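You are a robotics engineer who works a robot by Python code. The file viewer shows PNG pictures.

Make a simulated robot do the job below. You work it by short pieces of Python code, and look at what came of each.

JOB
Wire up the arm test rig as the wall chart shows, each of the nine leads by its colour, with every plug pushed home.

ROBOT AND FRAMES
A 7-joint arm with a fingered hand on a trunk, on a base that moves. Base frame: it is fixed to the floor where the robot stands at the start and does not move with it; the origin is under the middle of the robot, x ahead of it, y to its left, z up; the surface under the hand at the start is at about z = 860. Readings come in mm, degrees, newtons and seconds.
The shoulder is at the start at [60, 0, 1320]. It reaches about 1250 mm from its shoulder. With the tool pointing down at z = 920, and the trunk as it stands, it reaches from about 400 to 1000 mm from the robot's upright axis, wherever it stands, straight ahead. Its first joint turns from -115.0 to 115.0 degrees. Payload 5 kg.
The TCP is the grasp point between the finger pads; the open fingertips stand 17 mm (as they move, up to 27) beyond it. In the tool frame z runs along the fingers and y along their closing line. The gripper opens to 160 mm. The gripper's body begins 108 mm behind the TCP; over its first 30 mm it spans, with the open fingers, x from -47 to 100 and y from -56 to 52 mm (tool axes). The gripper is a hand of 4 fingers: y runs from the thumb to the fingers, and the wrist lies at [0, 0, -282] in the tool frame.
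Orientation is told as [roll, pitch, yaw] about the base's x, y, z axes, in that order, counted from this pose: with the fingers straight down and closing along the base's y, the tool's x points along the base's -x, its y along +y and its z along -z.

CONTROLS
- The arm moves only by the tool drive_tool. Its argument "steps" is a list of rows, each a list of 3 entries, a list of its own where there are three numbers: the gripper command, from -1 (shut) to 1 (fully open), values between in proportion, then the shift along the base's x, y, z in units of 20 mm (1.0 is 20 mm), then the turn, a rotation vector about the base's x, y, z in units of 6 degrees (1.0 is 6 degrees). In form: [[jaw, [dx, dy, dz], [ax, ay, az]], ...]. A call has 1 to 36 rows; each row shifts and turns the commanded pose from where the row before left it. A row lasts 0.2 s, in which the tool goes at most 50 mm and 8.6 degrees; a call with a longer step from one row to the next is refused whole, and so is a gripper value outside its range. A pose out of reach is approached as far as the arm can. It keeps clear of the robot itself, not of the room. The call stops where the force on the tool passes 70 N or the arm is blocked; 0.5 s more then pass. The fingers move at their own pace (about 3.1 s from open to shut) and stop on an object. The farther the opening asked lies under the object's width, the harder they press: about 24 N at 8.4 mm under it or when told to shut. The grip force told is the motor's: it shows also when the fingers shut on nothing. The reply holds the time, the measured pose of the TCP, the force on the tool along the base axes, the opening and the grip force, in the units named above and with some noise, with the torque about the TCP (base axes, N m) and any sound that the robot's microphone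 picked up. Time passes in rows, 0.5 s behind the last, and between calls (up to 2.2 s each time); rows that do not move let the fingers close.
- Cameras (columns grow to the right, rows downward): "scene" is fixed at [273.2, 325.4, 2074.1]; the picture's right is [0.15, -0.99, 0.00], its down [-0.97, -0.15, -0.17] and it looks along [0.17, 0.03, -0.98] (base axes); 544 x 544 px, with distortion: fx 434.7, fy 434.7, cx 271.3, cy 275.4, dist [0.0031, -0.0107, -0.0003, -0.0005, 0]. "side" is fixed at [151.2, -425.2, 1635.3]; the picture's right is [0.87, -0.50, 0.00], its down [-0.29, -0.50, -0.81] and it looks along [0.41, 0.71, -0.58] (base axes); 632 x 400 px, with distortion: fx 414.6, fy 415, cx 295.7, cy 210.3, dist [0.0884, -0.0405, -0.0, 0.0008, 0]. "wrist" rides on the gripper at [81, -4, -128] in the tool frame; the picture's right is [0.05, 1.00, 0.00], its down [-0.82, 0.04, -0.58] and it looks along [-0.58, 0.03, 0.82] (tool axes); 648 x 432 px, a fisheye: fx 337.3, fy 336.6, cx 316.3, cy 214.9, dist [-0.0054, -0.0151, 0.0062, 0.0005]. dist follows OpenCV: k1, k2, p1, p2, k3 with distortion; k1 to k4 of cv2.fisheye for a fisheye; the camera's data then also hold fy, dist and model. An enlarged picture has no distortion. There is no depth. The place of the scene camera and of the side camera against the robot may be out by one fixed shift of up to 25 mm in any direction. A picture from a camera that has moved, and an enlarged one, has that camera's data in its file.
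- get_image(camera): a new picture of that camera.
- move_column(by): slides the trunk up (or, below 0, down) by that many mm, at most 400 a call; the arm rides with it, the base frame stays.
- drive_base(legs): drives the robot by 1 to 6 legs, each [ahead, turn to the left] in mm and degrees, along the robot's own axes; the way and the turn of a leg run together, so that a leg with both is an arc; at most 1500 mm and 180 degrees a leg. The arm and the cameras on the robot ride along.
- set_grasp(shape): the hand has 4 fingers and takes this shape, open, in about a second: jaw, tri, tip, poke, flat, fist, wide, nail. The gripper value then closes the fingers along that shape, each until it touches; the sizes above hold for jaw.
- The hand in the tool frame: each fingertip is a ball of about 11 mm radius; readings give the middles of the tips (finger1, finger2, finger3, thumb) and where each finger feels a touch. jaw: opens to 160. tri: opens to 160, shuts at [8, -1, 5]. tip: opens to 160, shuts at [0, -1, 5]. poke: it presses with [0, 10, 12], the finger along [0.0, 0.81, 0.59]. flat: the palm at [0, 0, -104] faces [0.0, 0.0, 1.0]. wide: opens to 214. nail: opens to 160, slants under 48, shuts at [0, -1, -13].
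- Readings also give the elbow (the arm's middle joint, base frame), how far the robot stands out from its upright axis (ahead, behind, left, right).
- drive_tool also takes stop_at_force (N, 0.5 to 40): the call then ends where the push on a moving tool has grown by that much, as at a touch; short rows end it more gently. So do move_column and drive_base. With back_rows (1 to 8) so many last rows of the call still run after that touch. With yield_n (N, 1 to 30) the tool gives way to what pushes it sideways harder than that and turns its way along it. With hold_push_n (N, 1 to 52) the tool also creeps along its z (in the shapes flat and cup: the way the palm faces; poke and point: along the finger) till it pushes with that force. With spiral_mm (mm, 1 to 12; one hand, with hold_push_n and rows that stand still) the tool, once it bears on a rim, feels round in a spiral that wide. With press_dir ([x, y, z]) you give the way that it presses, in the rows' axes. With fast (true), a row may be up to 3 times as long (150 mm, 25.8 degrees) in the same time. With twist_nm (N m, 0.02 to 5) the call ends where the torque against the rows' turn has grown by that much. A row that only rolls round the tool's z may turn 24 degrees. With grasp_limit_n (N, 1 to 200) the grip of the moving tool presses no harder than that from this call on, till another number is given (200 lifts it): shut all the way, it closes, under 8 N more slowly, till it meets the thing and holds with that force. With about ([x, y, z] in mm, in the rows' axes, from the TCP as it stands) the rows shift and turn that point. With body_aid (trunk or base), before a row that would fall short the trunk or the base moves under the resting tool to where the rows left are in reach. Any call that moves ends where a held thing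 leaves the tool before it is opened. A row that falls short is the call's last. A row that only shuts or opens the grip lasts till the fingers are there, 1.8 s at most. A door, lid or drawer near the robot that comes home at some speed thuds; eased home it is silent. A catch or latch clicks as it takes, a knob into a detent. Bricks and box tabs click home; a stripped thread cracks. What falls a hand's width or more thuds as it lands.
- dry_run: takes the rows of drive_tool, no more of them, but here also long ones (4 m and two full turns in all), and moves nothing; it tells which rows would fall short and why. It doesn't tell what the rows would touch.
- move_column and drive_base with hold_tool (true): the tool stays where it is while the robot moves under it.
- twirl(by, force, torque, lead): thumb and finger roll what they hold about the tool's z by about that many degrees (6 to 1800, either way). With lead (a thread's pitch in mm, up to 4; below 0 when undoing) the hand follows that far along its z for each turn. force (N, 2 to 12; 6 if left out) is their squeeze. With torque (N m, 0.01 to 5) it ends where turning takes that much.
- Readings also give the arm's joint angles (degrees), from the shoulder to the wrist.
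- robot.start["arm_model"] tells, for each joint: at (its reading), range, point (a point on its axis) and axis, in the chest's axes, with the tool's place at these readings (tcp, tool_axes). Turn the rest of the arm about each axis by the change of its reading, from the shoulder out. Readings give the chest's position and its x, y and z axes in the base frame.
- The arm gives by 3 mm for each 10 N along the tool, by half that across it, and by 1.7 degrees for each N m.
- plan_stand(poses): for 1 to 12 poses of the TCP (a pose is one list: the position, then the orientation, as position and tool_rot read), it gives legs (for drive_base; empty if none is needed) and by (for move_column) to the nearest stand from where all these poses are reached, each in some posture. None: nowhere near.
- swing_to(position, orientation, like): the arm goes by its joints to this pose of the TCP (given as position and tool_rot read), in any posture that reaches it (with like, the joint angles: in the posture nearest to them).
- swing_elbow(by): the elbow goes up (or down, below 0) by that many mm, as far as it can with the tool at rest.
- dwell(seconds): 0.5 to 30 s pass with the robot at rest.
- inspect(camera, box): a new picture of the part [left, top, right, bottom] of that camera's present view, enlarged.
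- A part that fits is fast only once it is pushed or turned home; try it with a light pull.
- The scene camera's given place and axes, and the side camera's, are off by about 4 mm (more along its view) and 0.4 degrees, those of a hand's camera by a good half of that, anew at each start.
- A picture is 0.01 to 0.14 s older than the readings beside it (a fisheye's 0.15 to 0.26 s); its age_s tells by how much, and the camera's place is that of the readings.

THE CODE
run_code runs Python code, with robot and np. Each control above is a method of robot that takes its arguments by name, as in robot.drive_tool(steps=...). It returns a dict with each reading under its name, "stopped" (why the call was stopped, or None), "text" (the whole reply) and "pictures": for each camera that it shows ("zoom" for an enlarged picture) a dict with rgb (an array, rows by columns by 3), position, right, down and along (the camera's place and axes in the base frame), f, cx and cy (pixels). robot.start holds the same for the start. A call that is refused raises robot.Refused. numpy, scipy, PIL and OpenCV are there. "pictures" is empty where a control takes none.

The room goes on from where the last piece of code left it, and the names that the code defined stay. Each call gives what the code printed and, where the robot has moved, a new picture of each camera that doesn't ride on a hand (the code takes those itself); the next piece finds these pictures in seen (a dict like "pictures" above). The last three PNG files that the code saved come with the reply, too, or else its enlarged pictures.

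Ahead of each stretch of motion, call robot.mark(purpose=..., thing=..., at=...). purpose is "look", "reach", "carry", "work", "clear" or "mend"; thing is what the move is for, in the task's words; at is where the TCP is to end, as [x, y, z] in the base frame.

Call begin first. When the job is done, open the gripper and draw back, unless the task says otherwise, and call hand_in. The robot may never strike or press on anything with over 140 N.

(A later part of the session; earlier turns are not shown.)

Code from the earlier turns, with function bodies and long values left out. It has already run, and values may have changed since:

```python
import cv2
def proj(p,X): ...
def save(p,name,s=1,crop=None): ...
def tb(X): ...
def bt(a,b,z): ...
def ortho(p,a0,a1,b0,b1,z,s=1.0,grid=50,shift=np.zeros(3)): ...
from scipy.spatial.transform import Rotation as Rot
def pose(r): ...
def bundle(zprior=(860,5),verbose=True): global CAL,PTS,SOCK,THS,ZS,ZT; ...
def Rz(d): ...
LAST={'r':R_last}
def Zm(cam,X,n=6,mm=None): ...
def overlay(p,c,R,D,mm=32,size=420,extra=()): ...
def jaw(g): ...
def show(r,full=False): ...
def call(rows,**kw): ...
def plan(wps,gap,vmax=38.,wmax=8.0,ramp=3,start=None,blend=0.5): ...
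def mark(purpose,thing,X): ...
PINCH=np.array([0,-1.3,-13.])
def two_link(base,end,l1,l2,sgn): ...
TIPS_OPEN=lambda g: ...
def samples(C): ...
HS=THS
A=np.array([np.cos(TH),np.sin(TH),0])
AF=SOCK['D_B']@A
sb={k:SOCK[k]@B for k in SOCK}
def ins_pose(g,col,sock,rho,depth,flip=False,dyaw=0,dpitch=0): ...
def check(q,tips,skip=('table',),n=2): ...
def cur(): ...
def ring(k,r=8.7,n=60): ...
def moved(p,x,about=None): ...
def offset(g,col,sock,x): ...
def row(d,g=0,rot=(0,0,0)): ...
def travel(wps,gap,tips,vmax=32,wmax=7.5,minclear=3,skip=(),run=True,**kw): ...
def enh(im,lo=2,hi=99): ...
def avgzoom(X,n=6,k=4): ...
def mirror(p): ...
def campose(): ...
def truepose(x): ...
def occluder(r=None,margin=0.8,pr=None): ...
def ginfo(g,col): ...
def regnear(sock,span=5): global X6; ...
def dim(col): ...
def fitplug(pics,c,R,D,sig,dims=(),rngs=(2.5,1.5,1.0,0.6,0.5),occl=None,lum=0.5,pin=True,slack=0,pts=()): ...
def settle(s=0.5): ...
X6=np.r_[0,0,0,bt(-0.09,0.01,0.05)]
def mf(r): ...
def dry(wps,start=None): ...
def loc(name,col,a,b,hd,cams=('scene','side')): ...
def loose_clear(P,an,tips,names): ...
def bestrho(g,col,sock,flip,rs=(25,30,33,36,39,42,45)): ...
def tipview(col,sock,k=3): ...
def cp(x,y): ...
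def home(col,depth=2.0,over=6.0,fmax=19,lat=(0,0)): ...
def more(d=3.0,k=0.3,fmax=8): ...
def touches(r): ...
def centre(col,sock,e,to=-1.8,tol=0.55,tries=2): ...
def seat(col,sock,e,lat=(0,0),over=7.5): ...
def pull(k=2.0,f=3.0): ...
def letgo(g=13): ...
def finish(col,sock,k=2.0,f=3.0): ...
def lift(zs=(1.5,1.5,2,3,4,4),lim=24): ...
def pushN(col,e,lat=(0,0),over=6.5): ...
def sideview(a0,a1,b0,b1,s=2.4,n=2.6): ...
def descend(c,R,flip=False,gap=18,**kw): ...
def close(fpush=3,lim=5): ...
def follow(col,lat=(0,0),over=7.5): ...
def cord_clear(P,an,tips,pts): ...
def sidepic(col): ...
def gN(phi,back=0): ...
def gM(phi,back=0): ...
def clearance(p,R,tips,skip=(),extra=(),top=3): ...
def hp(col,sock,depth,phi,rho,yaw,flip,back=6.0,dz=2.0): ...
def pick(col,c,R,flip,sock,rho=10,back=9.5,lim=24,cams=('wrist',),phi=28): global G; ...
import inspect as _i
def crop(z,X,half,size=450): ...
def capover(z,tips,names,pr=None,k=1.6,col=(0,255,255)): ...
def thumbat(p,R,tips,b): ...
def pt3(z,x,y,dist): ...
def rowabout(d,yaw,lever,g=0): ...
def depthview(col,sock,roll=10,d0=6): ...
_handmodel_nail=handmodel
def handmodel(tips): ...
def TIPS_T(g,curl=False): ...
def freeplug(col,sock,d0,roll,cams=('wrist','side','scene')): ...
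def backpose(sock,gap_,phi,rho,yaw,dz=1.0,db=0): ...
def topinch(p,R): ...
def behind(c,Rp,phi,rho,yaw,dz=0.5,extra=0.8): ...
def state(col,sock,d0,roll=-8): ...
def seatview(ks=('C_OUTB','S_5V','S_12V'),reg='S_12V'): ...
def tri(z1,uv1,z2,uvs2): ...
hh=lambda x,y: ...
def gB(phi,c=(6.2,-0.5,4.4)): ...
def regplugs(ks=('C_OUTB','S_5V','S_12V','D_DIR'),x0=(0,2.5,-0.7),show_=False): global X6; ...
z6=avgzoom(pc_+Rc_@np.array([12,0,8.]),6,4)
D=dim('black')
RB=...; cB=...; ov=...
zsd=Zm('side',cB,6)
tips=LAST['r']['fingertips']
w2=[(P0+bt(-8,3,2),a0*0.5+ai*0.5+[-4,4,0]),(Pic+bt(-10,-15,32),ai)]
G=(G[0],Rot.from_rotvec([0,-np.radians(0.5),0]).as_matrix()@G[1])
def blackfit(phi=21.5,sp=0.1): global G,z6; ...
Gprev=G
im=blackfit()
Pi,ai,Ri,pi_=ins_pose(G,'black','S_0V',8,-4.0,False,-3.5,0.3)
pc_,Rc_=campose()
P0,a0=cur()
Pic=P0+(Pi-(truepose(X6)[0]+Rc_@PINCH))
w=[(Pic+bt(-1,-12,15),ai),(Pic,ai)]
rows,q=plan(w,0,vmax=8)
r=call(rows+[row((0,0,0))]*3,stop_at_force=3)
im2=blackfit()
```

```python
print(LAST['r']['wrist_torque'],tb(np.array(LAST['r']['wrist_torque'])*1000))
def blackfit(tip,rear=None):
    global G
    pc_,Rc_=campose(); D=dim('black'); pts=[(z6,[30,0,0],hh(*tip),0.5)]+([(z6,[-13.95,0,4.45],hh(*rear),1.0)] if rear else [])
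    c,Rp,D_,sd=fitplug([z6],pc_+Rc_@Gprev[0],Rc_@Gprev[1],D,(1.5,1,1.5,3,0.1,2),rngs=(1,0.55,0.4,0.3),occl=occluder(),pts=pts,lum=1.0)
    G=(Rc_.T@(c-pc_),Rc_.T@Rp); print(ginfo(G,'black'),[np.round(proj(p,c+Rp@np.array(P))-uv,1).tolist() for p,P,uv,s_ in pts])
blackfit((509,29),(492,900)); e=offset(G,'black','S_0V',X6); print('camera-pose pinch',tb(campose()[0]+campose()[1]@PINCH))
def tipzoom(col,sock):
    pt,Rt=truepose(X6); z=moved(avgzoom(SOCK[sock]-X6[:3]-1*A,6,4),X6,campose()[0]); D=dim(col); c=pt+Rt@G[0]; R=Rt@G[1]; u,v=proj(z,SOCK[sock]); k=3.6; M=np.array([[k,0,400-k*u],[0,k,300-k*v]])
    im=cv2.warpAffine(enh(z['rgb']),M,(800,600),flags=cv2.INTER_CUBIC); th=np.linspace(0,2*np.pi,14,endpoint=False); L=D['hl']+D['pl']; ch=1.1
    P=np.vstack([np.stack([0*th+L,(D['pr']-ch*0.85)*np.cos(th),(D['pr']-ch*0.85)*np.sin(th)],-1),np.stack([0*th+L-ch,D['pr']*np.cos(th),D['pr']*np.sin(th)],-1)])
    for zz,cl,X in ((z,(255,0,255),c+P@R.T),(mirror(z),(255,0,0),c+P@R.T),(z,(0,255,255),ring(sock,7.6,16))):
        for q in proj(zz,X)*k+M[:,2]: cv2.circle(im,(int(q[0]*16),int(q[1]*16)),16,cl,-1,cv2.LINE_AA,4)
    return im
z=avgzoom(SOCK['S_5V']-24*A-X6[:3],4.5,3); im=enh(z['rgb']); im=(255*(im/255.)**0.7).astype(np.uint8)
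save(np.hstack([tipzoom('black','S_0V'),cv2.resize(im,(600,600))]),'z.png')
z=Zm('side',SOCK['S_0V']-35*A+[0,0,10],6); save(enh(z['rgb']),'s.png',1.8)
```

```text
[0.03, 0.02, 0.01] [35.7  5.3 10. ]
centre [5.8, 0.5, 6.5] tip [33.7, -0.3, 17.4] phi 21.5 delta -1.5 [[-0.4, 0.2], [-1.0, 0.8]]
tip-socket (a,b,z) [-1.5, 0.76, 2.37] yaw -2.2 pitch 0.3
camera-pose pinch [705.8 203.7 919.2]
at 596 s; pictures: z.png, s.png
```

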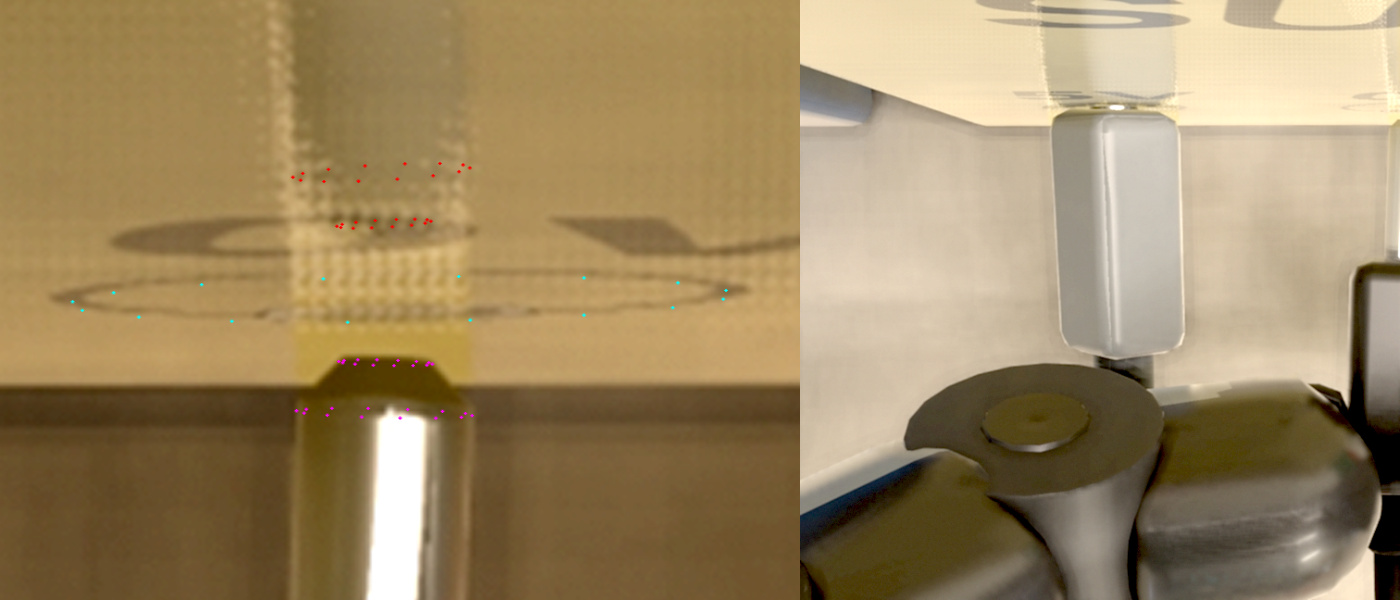

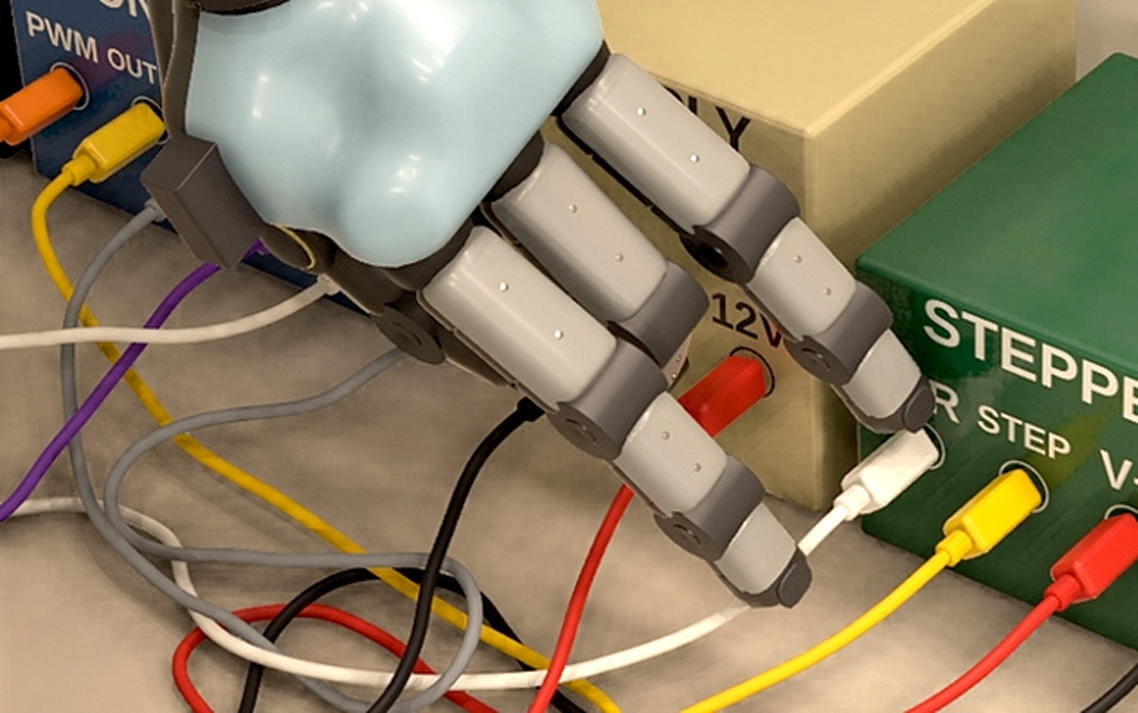

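```python
mark('work','black plug into supply 0V',cur()[0]+bt(6.5,0,-2.4))
P1,an1,R1,p1=ins_pose(G,'black','S_0V',5.3,-4.5,False,-3.0,-0.5); pt,Rt=truepose(X6)
print(clearance(p1,R1,LAST['r']['fingertips'],skip=('S_0V',),top=4)); Ph,ah,Rh_,ph=ins_pose(G,'black','S_0V',5.3,5,False,-3.0,-0.5); print(clearance(ph,Rh_,LAST['r']['fingertips'],skip=('S_0V',),top=4))
rv=np.degrees(Rot.from_matrix(R1@Rt.T).as_rotvec()); d=p1-pt; print(tb(d),tb(rv))
r=call([[-1,(d/3/20).tolist(),(rv/3/6).tolist()]]*3+[row((0,0,0))]*3); show(r); print(mf(r),tb(np.array(r['wrist_torque'])*1000))
regplugs(show_=True); pc_,Rc_=campose(); z6=avgzoom(pc_+Rc_@np.array([12,0,8.]),6,4); e=offset(G,'black','S_0V',X6)
z=avgzoom(SOCK['S_5V']-24*A-X6[:3],4.5,3); im=enh(z['rgb']); im=(255*(im/255.)**0.7).astype(np.uint8)
save(np.hstack([tipzoom('black','S_0V'),cv2.resize(im,(600,600))]),'z.png'); print('camera-pose pinch',tb(pc_+Rc_@PINCH))
```

```text
[(2.1, 'D_DIR', 'f1d'), (5.2, 'S_5Vr', 'thd'), (5.8, 'D_DIRr', 'f1d'), (8.4, 'S_5V', 'thd')]
[(0.1, 'driver', 'f1d'), (1.3, 'S_5V', 'thd'), (2.1, 'D_DIR', 'f1d'), (2.2, 'S_5Vr', 'thd')]
[-2.9 -0.4 -1.8] [ 2.7  0.7 -0.8]
t 597.6 pinch(tb) [701.9 202.6 918.8] ang [355.5  21.    5.2] F(tb) [ 0.5 -0.   0.7] gap 1.9 grip 10.7 stop None
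    mean force: [1.77, -0.77, 0.93]
    touch: [-, [-0.5, 4.7, -2.3], -, [0.1, -6.6, -1.8]]
    joints allow a turn about the tool's z of: [360.0, -10.0]
[ 1.3 -1.5  0.9] [ -4.8  13.3 -20. ]
true-minus-cam by plugs [ 1.4  2.2 -2.1] res [[-0.24238968488161125, -0.007950865688098774, -0.018801808671526032], [0.16786872048057974, -0.15460650761779582, -0.006743608263917622], [0.011411927519156314, 0.3659775783635921, -0.1246847930713102], [0.06296103401540372, -0.203599107802922, 0.1500513864398556]]
tip-socket (a,b,z) [-5.06, -0.35, 0.51] yaw -3.0 pitch -0.5
camera-pose pinch [701.8 202.2 919.3]
at 598 s; pictures: scene, side, s.png, z.png
```

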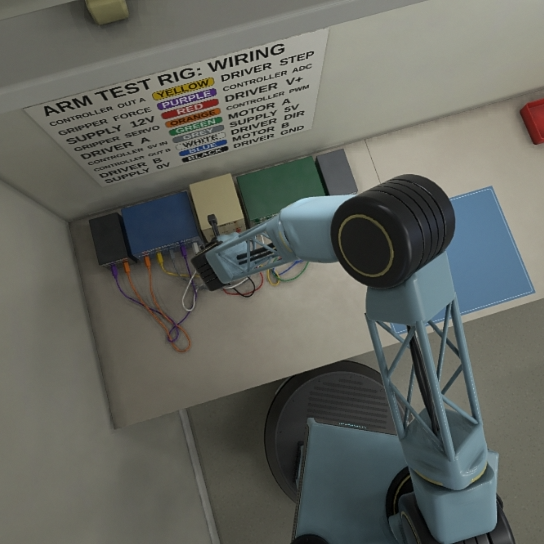

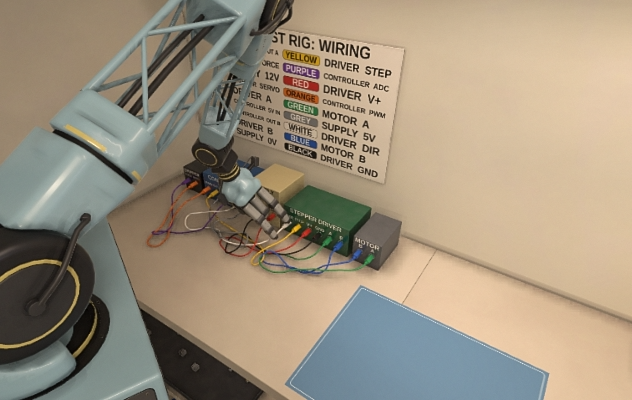

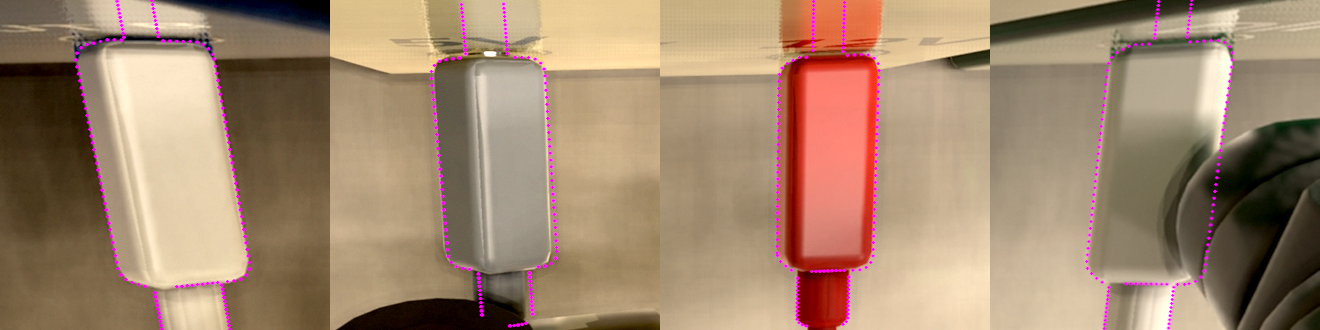

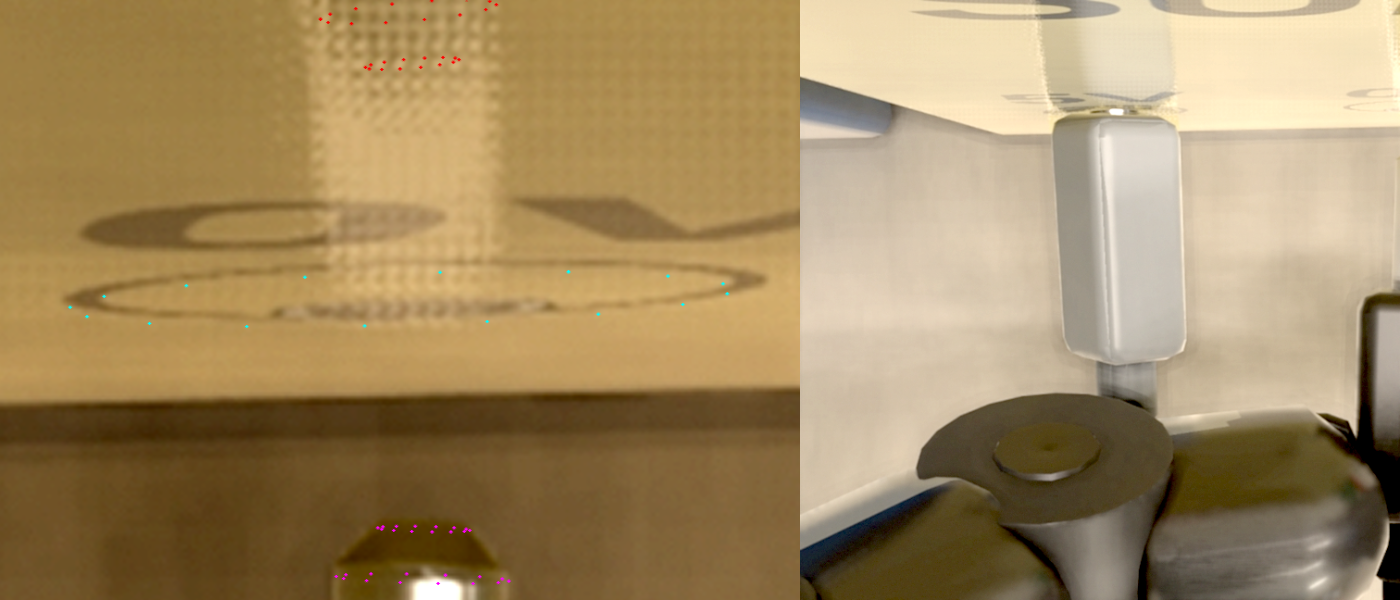

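```python
pc_=campose()[0]; ims=[]
for k in ('C_OUTB','S_5V','S_0V','S_12V','D_DIR'):
    z=moved(avgzoom(SOCK[k]-X6[:3],6,6),X6,pc_); im=enh(ortho(z,AF-2.5,AF+2.5,sb[k]-10,sb[k]+10,ZS,40))
    for b in (-7.6,0,7.6): x=int((10-b)*40); im[:14,x]=(0,255,255); im[-14:,x]=(0,255,255)
    ims.append(im)
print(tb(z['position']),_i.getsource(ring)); save(np.vstack(ims),'z.png')
```

```text
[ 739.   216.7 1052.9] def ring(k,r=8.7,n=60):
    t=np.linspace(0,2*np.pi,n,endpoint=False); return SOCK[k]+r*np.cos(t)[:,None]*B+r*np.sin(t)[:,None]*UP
at 598 s; pictures: z.png
```

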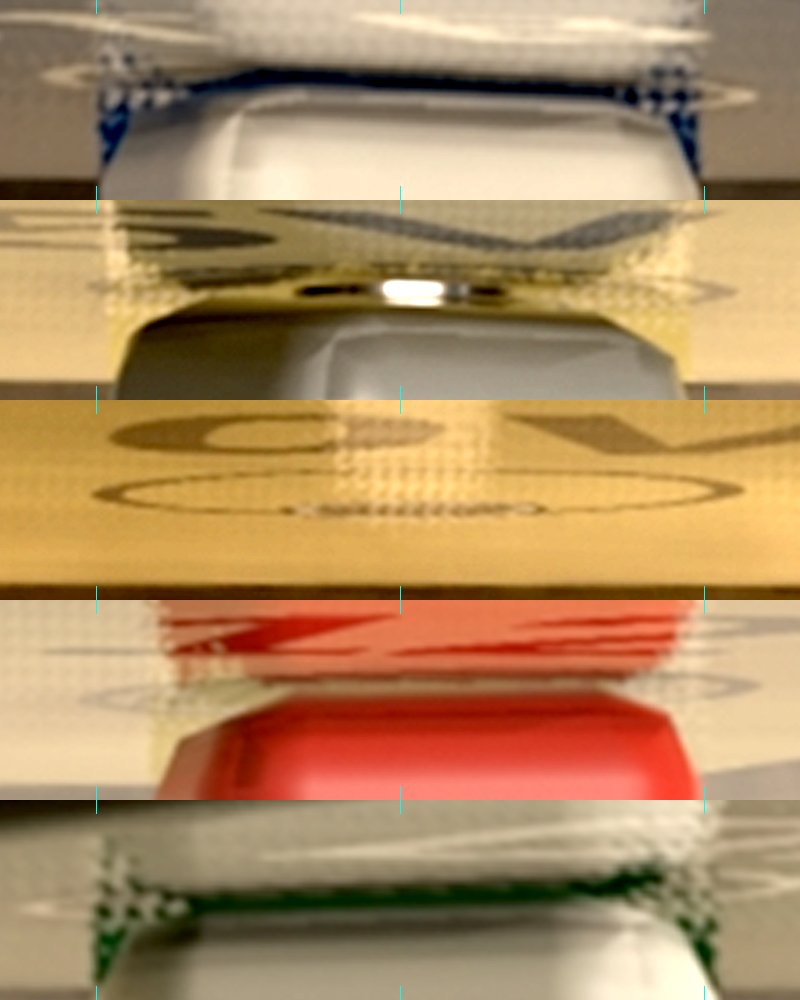

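```python
X6[:3]+=bt(0.2,0.33,0)
r=call([row((2.0,0,-0.3)),row((2.0,0,-0.3)),row((1.5,0,0)),row((1.3,0,0)),row((1.2,0,0))]+[row((0,0,0))]*3,stop_at_force=6); show(r); print(mf(r),tb(np.array(r['wrist_torque'])*1000))
def look0V():
    regplugs(x0=tb(X6[:3])); e=offset(G,'black','S_0V',X6); print(clearance(*truepose(X6),LAST['r']['fingertips'],skip=('S_0V',),top=4))
    pc_,Rc_=campose(); z=avgzoom(pc_+Rc_@np.array([12,-8,8.]),3,3); im=enh(z['rgb']); im=(255*(im/255.)**0.7).astype(np.uint8)
    save(np.hstack([tipzoom('black','S_0V'),cv2.resize(im,(600,600))]),'z.png'); print('camera-pose pinch',tb(pc_+Rc_@PINCH)); return e
e=look0V()
```

```text
t 599.4 pinch(tb) [707.9 201.2 917.1] ang [355.6  21.1   5.1] F(tb) [-1.1 -0.9  0.5] gap 0.6 grip 24.5 stop None
    mean force: [-0.65, -1.0, 1.08]
    touch: [[27.1, 92.9, 13.8], [-0.4, 5.3, -0.5], -, [-0.1, -7.2, -0.9]]
    joints allow a turn about the tool's z of: [360.0, -10.0]
[-1.  -0.6  1.1] [  -0.5   22.4 -110. ]
true-minus-cam by plugs [ 1.1  1.8 -1.5] res [[-0.2852455239813058, 0.048204895562778974, 0.018892396988945848], [0.11482461288156312, -0.055709725669211306, -0.004366134890460671], [-0.18893218404082238, -0.027163071313335035, 0.006303420373797053], [0.35949237626470093, 0.034675329295179906, -0.020785925357245105]]
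tip-socket (a,b,z) [1.81, -0.29, -0.64] yaw -3.2 pitch -0.5
[(0.6, 'D_DIR', 'f1d'), (2.0, 'S_5Vr', 'thd'), (2.9, 'S_5V', 'thd'), (3.4, 'driver', 'f1d')]
camera-pose pinch [708.9 202.8 917.5]
at 599 s; pictures: scene, side, z.png
```

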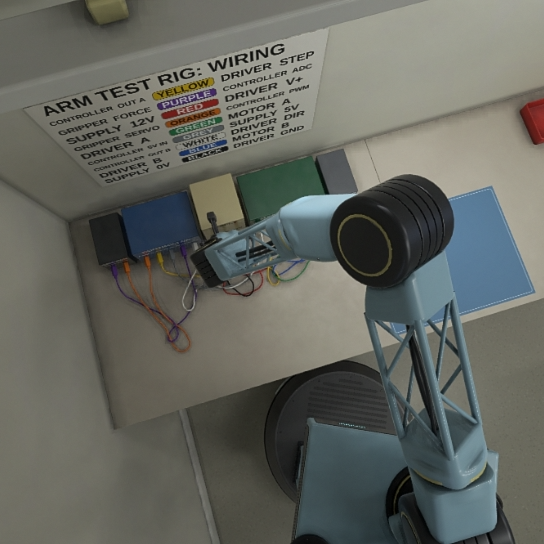

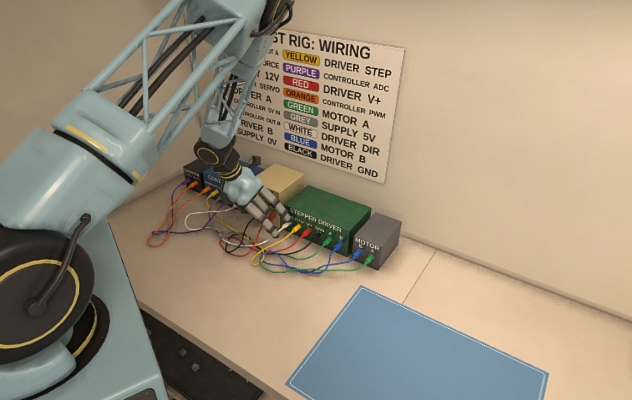

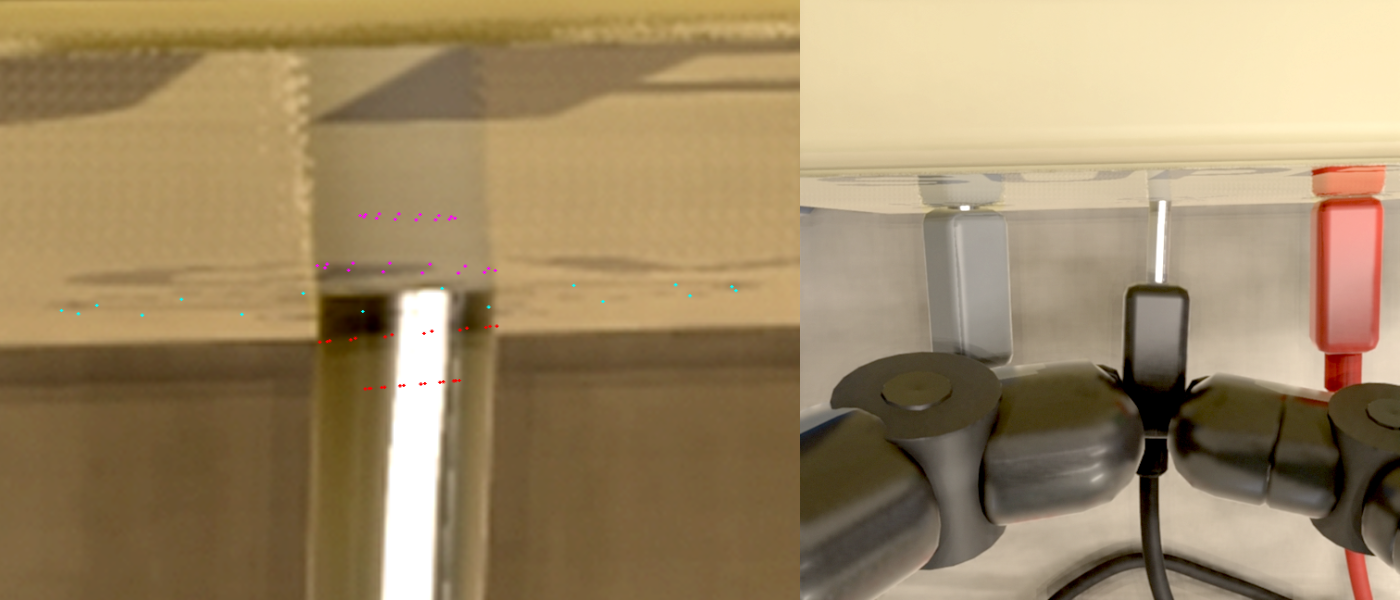

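```python
r=call([row((0,0,0.2)),row((0,0,0.2)),row((0.9,0,0)),row((1.2,0,0)),row((1.2,0,0)),row((0.9,0,0))]+[row((0,0,0))]*3,grasp_limit_n=6,stop_at_force=5); show(r); print(mf(r),tb(np.array(r['wrist_torque'])*1000),r['fingertips'])
def pinout():
    pc_,Rc_=campose(); z=moved(avgzoom(SOCK['S_0V']-16*A-X6[:3],4,3),X6,pc_); im=enh(ortho(z,AF-52,AF+4,sb['S_0V']-16,sb['S_0V']+46,ZS,14))
    for a in range(0,52,5): y=int((4+a)*14); im[y,-14:]=(0,255,255); cv2.putText(im,str(a),(im.shape[1]-45,y+5),0,0.5,(0,255,255),1)
    save(im,'z.png')
regplugs(x0=tb(X6[:3])); e=offset(G,'black','S_0V',X6); print(clearance(*truepose(X6),LAST['r']['fingertips'],skip=('S_0V',),top=4)); pinout()
```

```text
t 601.4 pinch(tb) [710.6 202.7 915.7] ang [355.2  21.    5.2] F(tb) [-5.4  0.   1.1] gap 1.5 grip 5.8 stop None
    mean force: [-4.85, -2.09, 0.44]
    touch: [[31.6, 92.1, 12.0], [-0.4, 4.9, -1.7], -, [1.0, -6.9, -0.9]]
    joints allow a turn about the tool's z of: [360.0, 0.0]
[-5.3  0.2  0.4] [ -62.8    7.5 -150. ] [[30.3, 95.0, 5.2], [0.1, 12.3, -11.7], [-29.7, 95.0, 3.9], [0.1, -15.4, -13.8]]
true-minus-cam by plugs [0.4 1.8 0. ] res [[-0.06816579794033555, -0.1479598267371366, -0.07233744991663116], [-0.23636791304963659, 0.11051086199371585, 0.013063569488934945], [0.34122911891394136, 0.2333986029542722, -0.08293261466653234], [-0.03619419117039487, -0.19575321424589895, 0.14139783424863595]]
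tip-socket (a,b,z) [4.72, -0.34, -0.25] yaw -3.3 pitch -0.6
[(0.2, 'driver', 'f1d'), (0.7, 'D_DIR', 'f1d'), (1.3, 'S_5V', 'thd'), (2.1, 'S_5Vr', 'thd')]
at 601 s; pictures: scene, side, z.png
```

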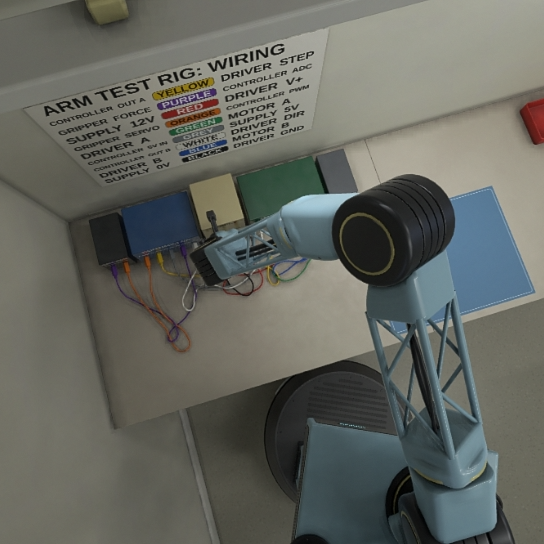

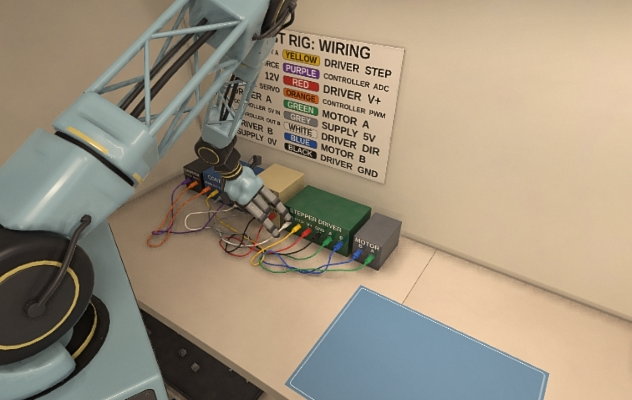

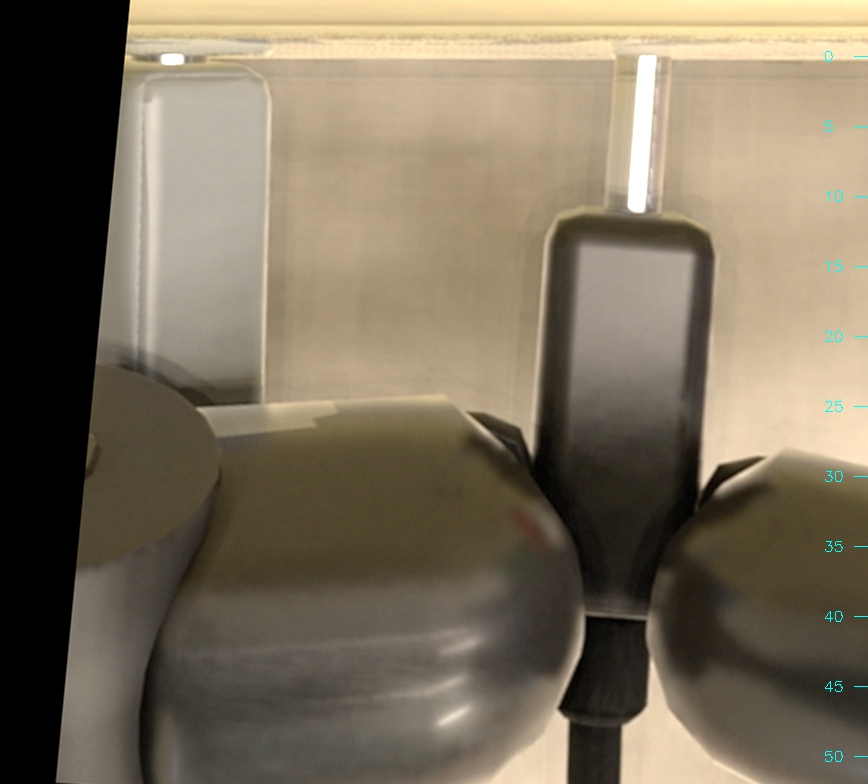

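```python
an=np.array([360+HS-2,33,5.]); Pup=bt(688,200,ZS+72)
mark('clear','black plug, half in, to grip it from behind',Pup)
r=call([row((-2.2,0,0.3),g=0),[jaw(9),[0,0,0],[0,0,0]]],grasp_limit_n=200); show(r); print(r['fingertips'])
z=avgzoom(SOCK['S_0V']-25*A,4,1); save(enh(z['rgb']),'s.png',1)
P0,a0=cur()
w=[(P0+bt(-1.5,0,18),a0),(Pup,an)]
r=travel(w,lambda f,q:9+20*max(0,f-0.5),TIPS_OPEN(10),skip=('S_0V',),minclear=-1,vmax=22)
if r is not None:
    r=robot.set_grasp(shape='tip'); LAST['r']=r; show(r)
    settle(); save(enh(robot.get_image(camera='wrist')['pictures']['wrist']['rgb']),'z.png',2)
```

```text
t 602.5 pinch(tb) [713.5 202.6 917.6] ang [355.6  21.1   5.2] F(tb) [-0.7 -0.5 -1.3] gap 9.4 grip 0.1 stop None
    touch: [-, -, -, [1.7, -32.5, -5.6]]
    joints allow a turn about the tool's z of: [360.0, 0.0]
[[30.0, 125.2, -15.2], [-0.2, 14.6, -11.6], [-29.8, 123.7, -15.4], [0.2, -17.1, -13.8]]
rows 6 clear [(6.7, 'S_5V', 'thd', 0), (10.2, 'driver', 'f1d', 1)]
t 604.7 pinch(tb) [686.9 202.3 971.6] ang [358.3  32.6   5.1] F(tb) [-0.6  0.3  0.1] gap 17.5 grip 0.0 stop None
    joints allow a turn about the tool's z of: [310.0, -100.0]
   rows 6 err [-1.1  2.3 -1. ] [ 0.3 -0.4  0.1] q [-24.0, 53.1, 34.1, 119.2, -117.0, 44.3, -143.8]
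t 605.6 pinch(tb) [687.1 202.2 971.6] ang [358.3  32.6   5.1] F(tb) [-0.7 -0.1 -0.3] gap 159.7 grip 0.0 stop None
at 606 s; pictures: scene, side, s.png, z.png
```

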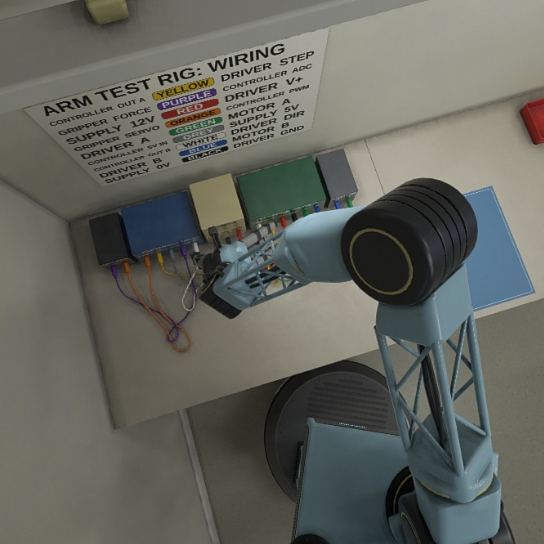

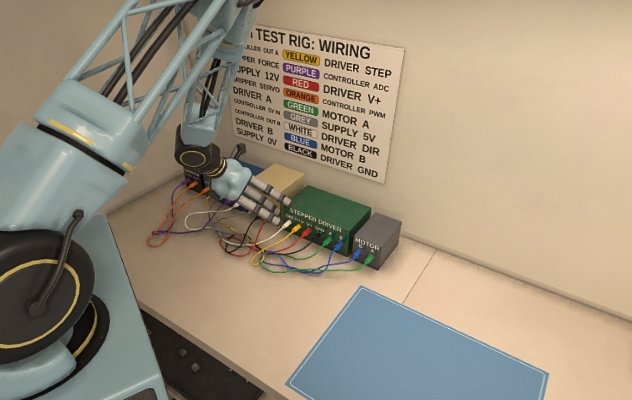

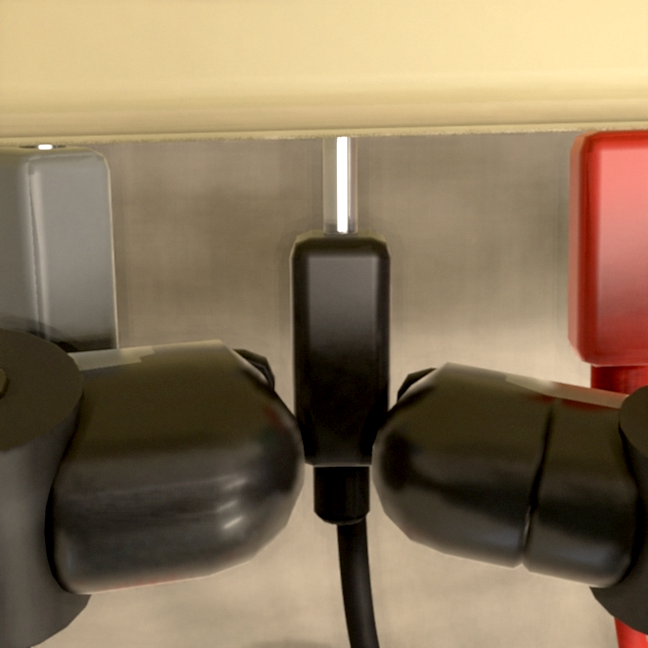

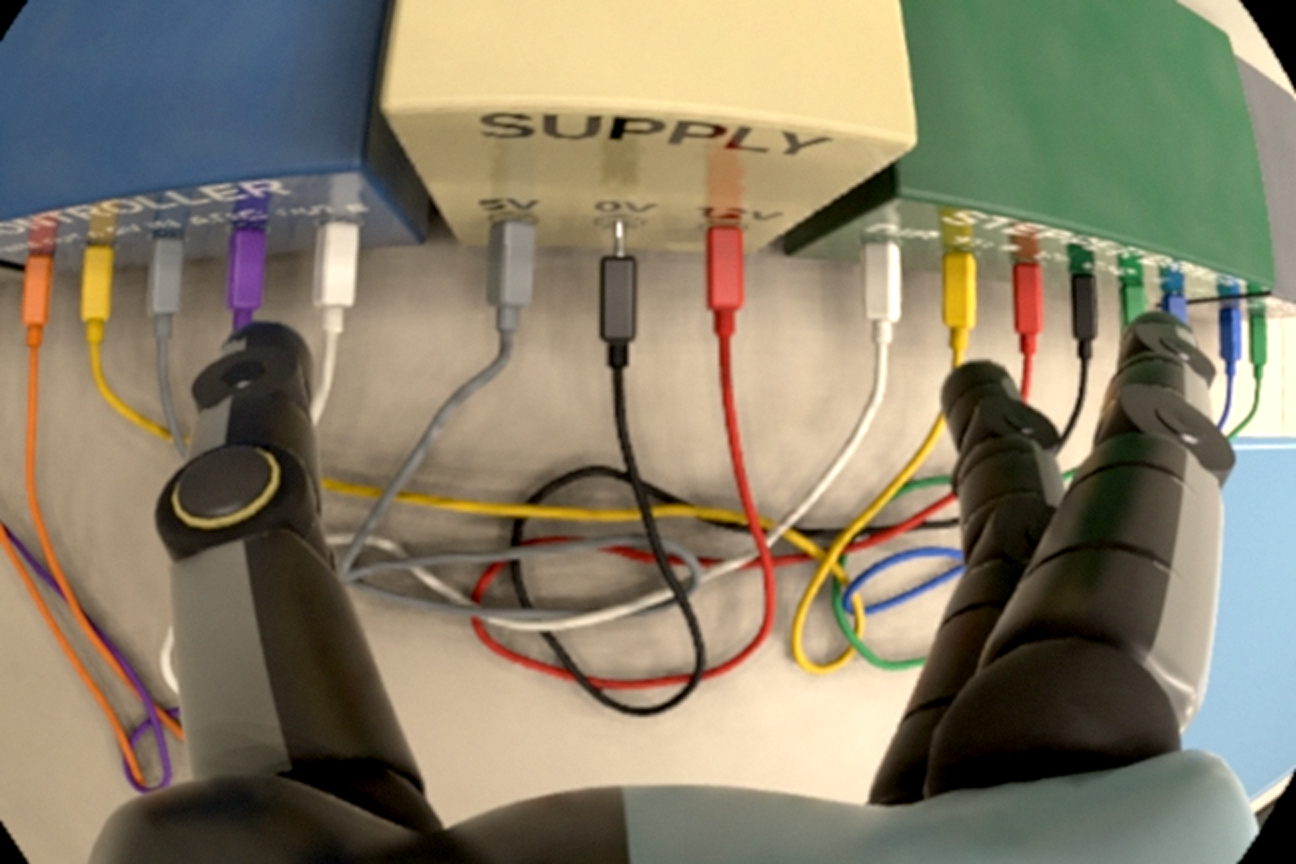

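```python
regplugs(x0=(0.5,2.3,-0.8))
cb,Rb,ims=freeplug('black','S_0V',4.9,-5,('wrist','side')); 
seatview(('C_OUTB','S_5V','S_12V','D_DIR'),reg=None)
pc_=campose()[0]; zgw=moved(avgzoom(SOCK['S_5V']-52*A-X6[:3],5,2),X6,pc_); zgs=Zm('side',SOCK['S_5V']-55*A,6)
save(np.hstack([np.vstack([enh(i) for i in ims])[:900],cv2.resize(enh(zgw['rgb']),(900,900))]),'s.png'); save(enh(zgs['rgb']),'t.png',1.5)
```

```text
true-minus-cam by plugs [ 1.2  2.2 -1.6] res [[0.18871746324089803, 0.023996218031916476, 0.05659669832658665], [-0.131804761183874, 0.004378482277421516, -0.03375436219991457], [-0.3826684001949316, -0.07967642190909052, -0.07860733580582746], [0.3257613172918181, 0.05127979778352273, 0.0558592788439114]]
S_0V depth 4.4 rear face off axis [-39.5  -0.2  -3.1] yaw 0.7 pitch 4.3 roll -6.6 sd [0.11, 0.03, 0.62, 0.48, 1.31, 0.15] off [ 1.1 -0.1  0.9]
at 606 s; pictures: z.png, s.png, t.png
```

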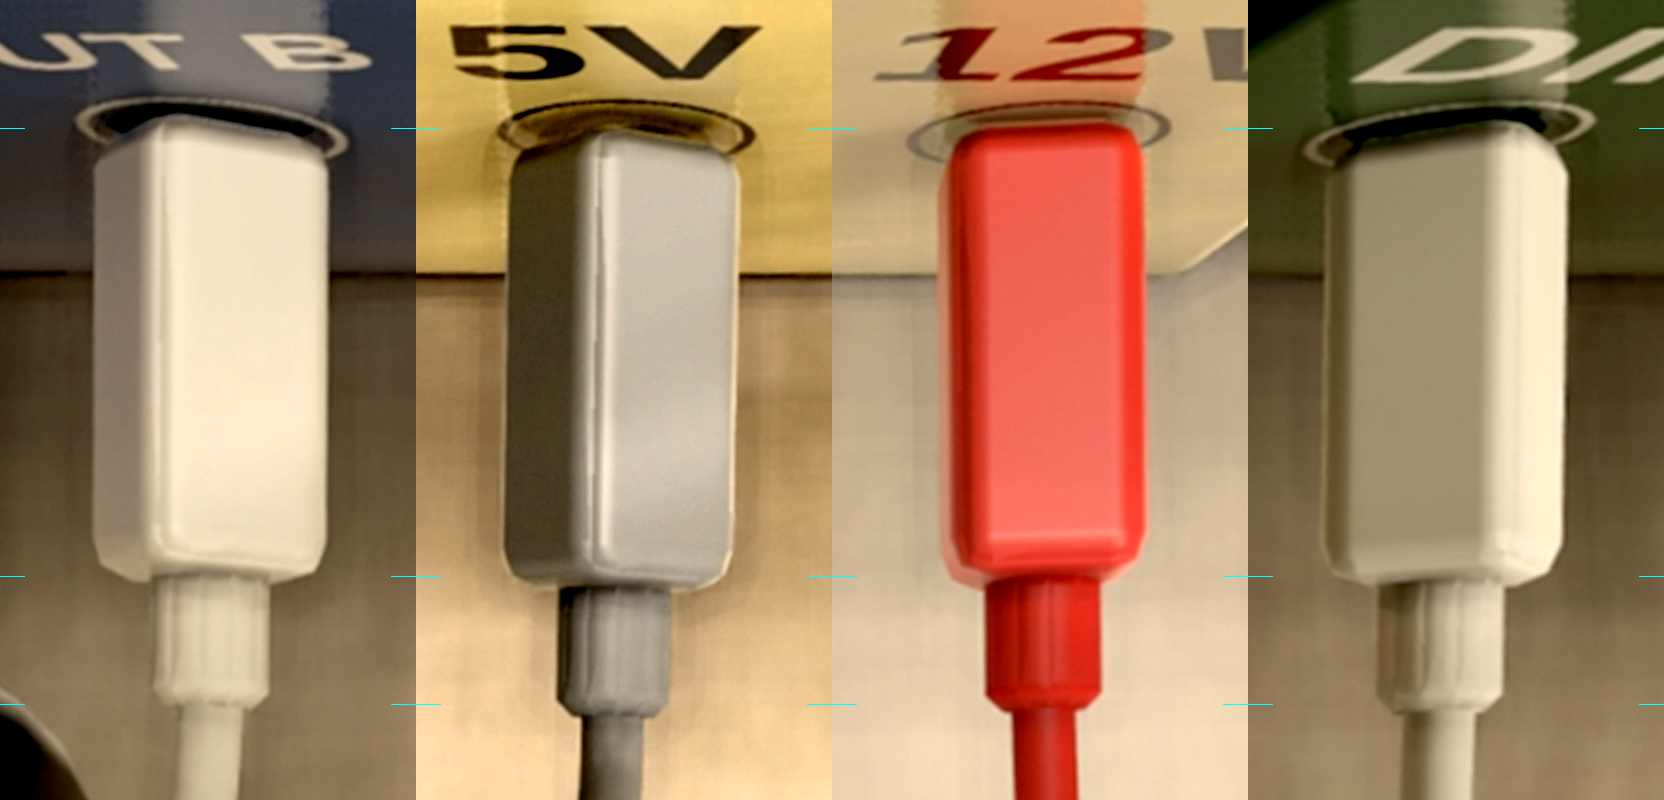

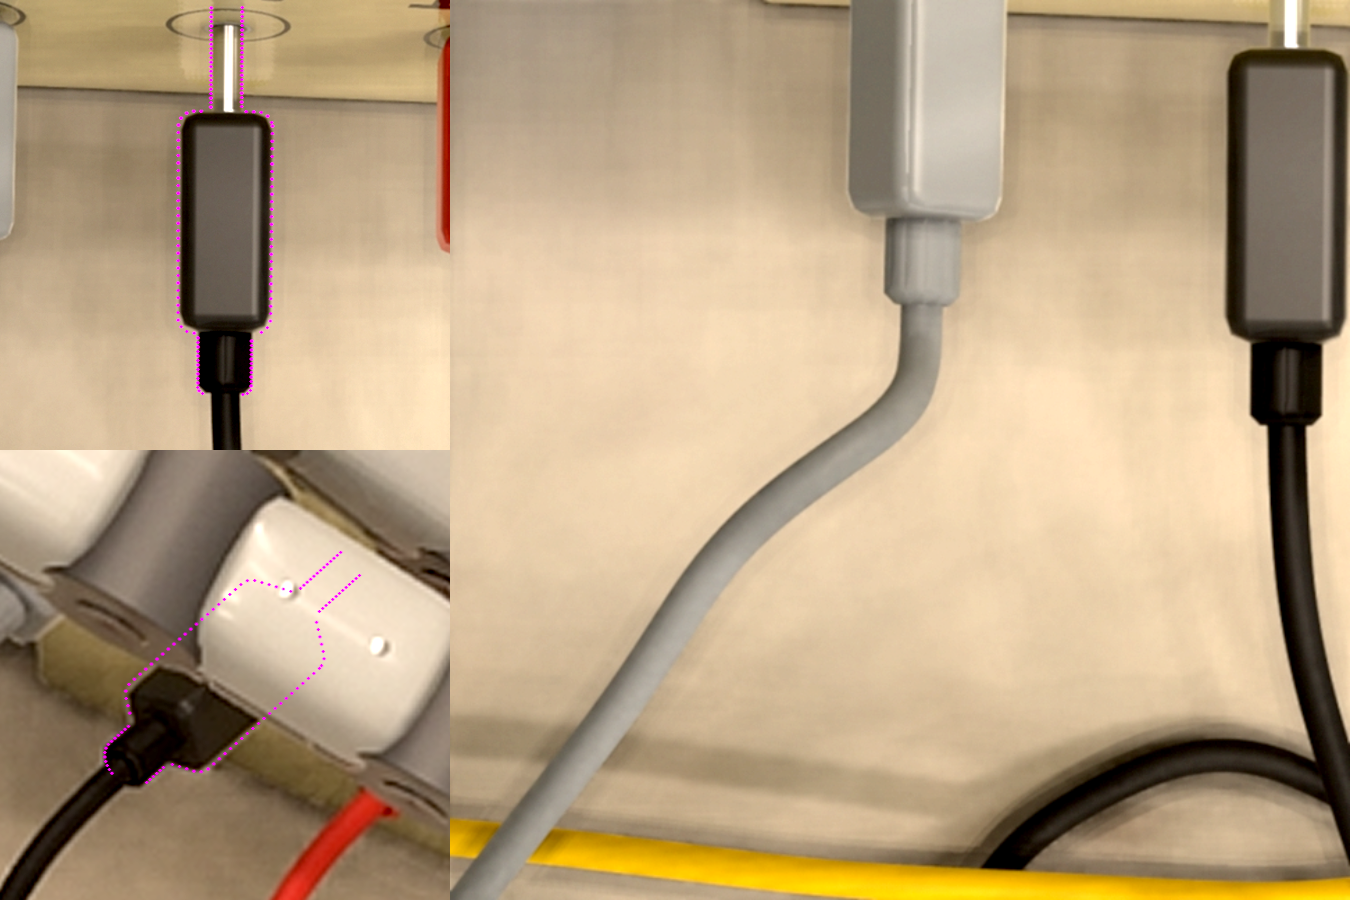

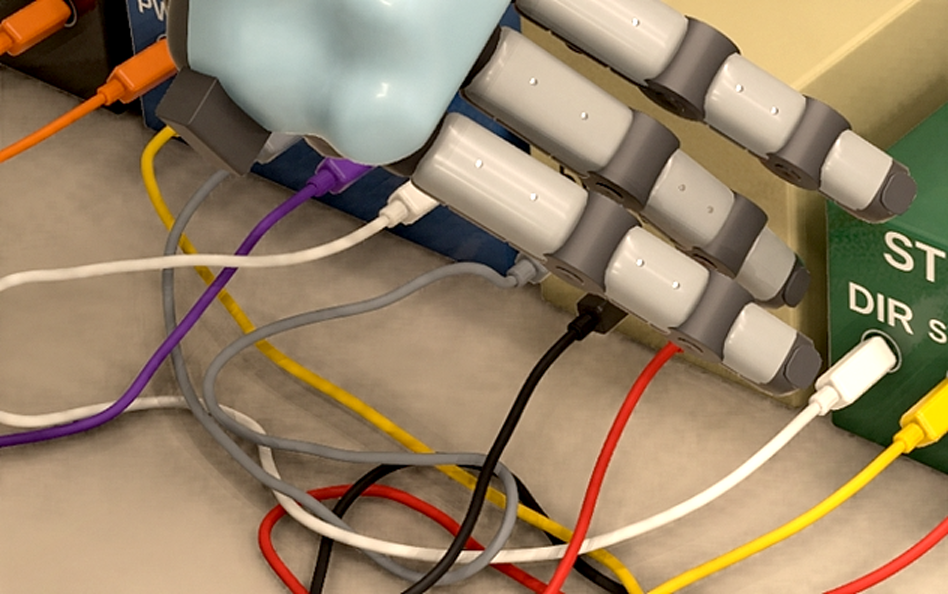

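```python
def handmodel(tips):
    tips=np.array(tips,float)
    if tips[1][2]<-4: return _handmodel_nail(tips)
    C=[c for c in _handmodel_nail(tips) if c[0][:2] not in('th','f2')]
    for i,nm,base,L,sg,rr,a12 in ((3,'th',np.array([0,-35,-108.]),(61,39),-1,(12.5,13.5,15.5),38),(1,'f2',np.array([0,38,-102.]),(57,40),1,(10,11,12.5),45)):
        t=tips[i]; an=np.radians(np.interp(abs(t[1]),[12,90],[a12,0])); j3=t+24.5*np.array([0,sg*np.sin(an),-np.cos(an)]); j2=two_link(base,j3,L[0],L[1],sg)
        C+=[(nm+'d',t,j3,rr[0]),(nm+'m',j3,j2,rr[1]),(nm+'p',j2,base,rr[2])]
    return C
poly=np.array([(516,280),(503,282),(490,276),(472,269),(450,271),(420,284),(380,301),(330,313),(280,326)])/1.5
CP=[]
for x,y in ((922,310),(918,375),(885,425),(820,470),(745,535),(680,615)):
    X,dd=tri(zgw,((x-450)*648/900,y*648/900),zgs,poly); CP.append(X); print(tb(X)-[0,0,ZS],round(dd,1))
def TT(g,o): return [[30,o[0],o[1]],[0,g/2+9,6],[-30,o[0]-4,o[1]+2.5],[0,-g/2-12,4]]
for phi in (22,28,35):
  for rho in (0,3,6):
    out=[]
    for gp,g,dz,o in ((12.3,13,-2,(124,-14)),(5,3,1.5,(114,-5.5)),(-1.3,3,1.5,(111,-4))):
        p,R=backpose('S_0V',gp,phi,rho,-1.5,dz=dz); T=TT(g,o); P,rr,n=samples(handmodel(T)); W=p+P@R.T
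        out.append([round(float((np.linalg.norm(W-q,axis=1)-rr).min()-2.3),1) for q in CP[1:5]])
    print(phi,rho,out,[x for x in clearance(p,R,T,skip=('S_0V',),top=8) if x[1][-1]!='r' or x[1]=='driver'][:4])
```

```text
[713.2 233.7  -1.7] 0.1
[706.7 233.8   2.9] 0.0
[701.8 236.4   7.6] 0.1
[697.6 242.1   8.5] 0.2
[691.6 249.2   5.4] 0.1
[684.  255.6   2.1] 0.4
22 0 [[-1.2, -3.3, -1.1, 6.9], [2.1, 0.6, 4.8, 13.8], [3.0, 2.4, 7.3, 16.5]] [(1.1, 'S_5V', 'thd'), (1.5, 'driver', 'f1d'), (2.5, 'S_12V', 'f2d'), (7.2, 'D_STEP', 'f1d')]
22 3 [[-2.2, -4.7, -2.9, 4.9], [0.9, -1.1, 3.1, 12.0], [1.7, 0.8, 5.6, 14.8]] [(0.4, 'S_5V', 'thd'), (1.5, 'driver', 'f1d'), (3.1, 'S_12V', 'f2d'), (12.8, 'D_STEP', 'f1d')]
22 6 [[-3.0, -6.3, -4.6, 3.0], [-0.4, -2.8, 1.3, 10.1], [0.2, -0.6, 4.0, 13.0]] [(-0.2, 'S_5V', 'thd'), (1.4, 'driver', 'f1d'), (3.8, 'S_12V', 'f2d'), (18.6, 'D_STEP', 'f1d')]
28 0 [[-0.9, -3.1, -1.4, 6.0], [1.9, -0.2, 3.7, 12.3], [2.1, 0.9, 5.5, 14.6]] [(1.3, 'S_5V', 'thd'), (2.9, 'S_12V', 'f2d'), (3.7, 'driver', 'f1d'), (9.3, 'D_STEP', 'f1d')]
28 3 [[-1.6, -4.2, -3.0, 4.0], [0.6, -1.9, 1.9, 10.4], [0.8, -0.6, 3.9, 12.7]] [(0.8, 'S_5V', 'thd'), (3.4, 'S_12V', 'f2d'), (3.6, 'driver', 'f1d'), (15.1, 'D_STEP', 'f1d')]
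28 6 [[-2.4, -5.5, -4.5, 2.1], [-0.7, -3.6, 0.2, 8.5], [-0.9, -2.2, 2.0, 10.7]] [(0.2, 'S_5V', 'thd'), (3.6, 'driver', 'f1d'), (4.0, 'S_12V', 'f2d'), (20.9, 'D_STEP', 'f1d')]
35 0 [[-0.5, -2.6, -1.4, 5.0], [1.6, -1.1, 2.5, 10.5], [1.2, -0.7, 3.6, 12.1]] [(1.6, 'S_5V', 'thd'), (3.2, 'S_12V', 'f2d'), (6.5, 'driver', 'f1d'), (11.6, 'D_STEP', 'f1d')]
35 3 [[-1.0, -3.4, -2.8, 3.1], [0.3, -2.7, 0.8, 8.6], [-0.4, -2.3, 1.7, 10.1]] [(1.1, 'S_5V', 'thd'), (3.7, 'S_12V', 'f2d'), (6.5, 'driver', 'f1d'), (17.4, 'D_STEP', 'f1d')]
35 6 [[-1.6, -4.3, -4.1, 1.3], [-0.8, -4.3, -0.9, 6.5], [-2.1, -3.9, -0.2, 8.1]] [(0.8, 'S_5V', 'thd'), (4.2, 'S_12V', 'f2d'), (6.4, 'driver', 'f1d'), (21.2, 'supply', 'thd')]
at 606 s; pictures: none, as the robot has not moved
```

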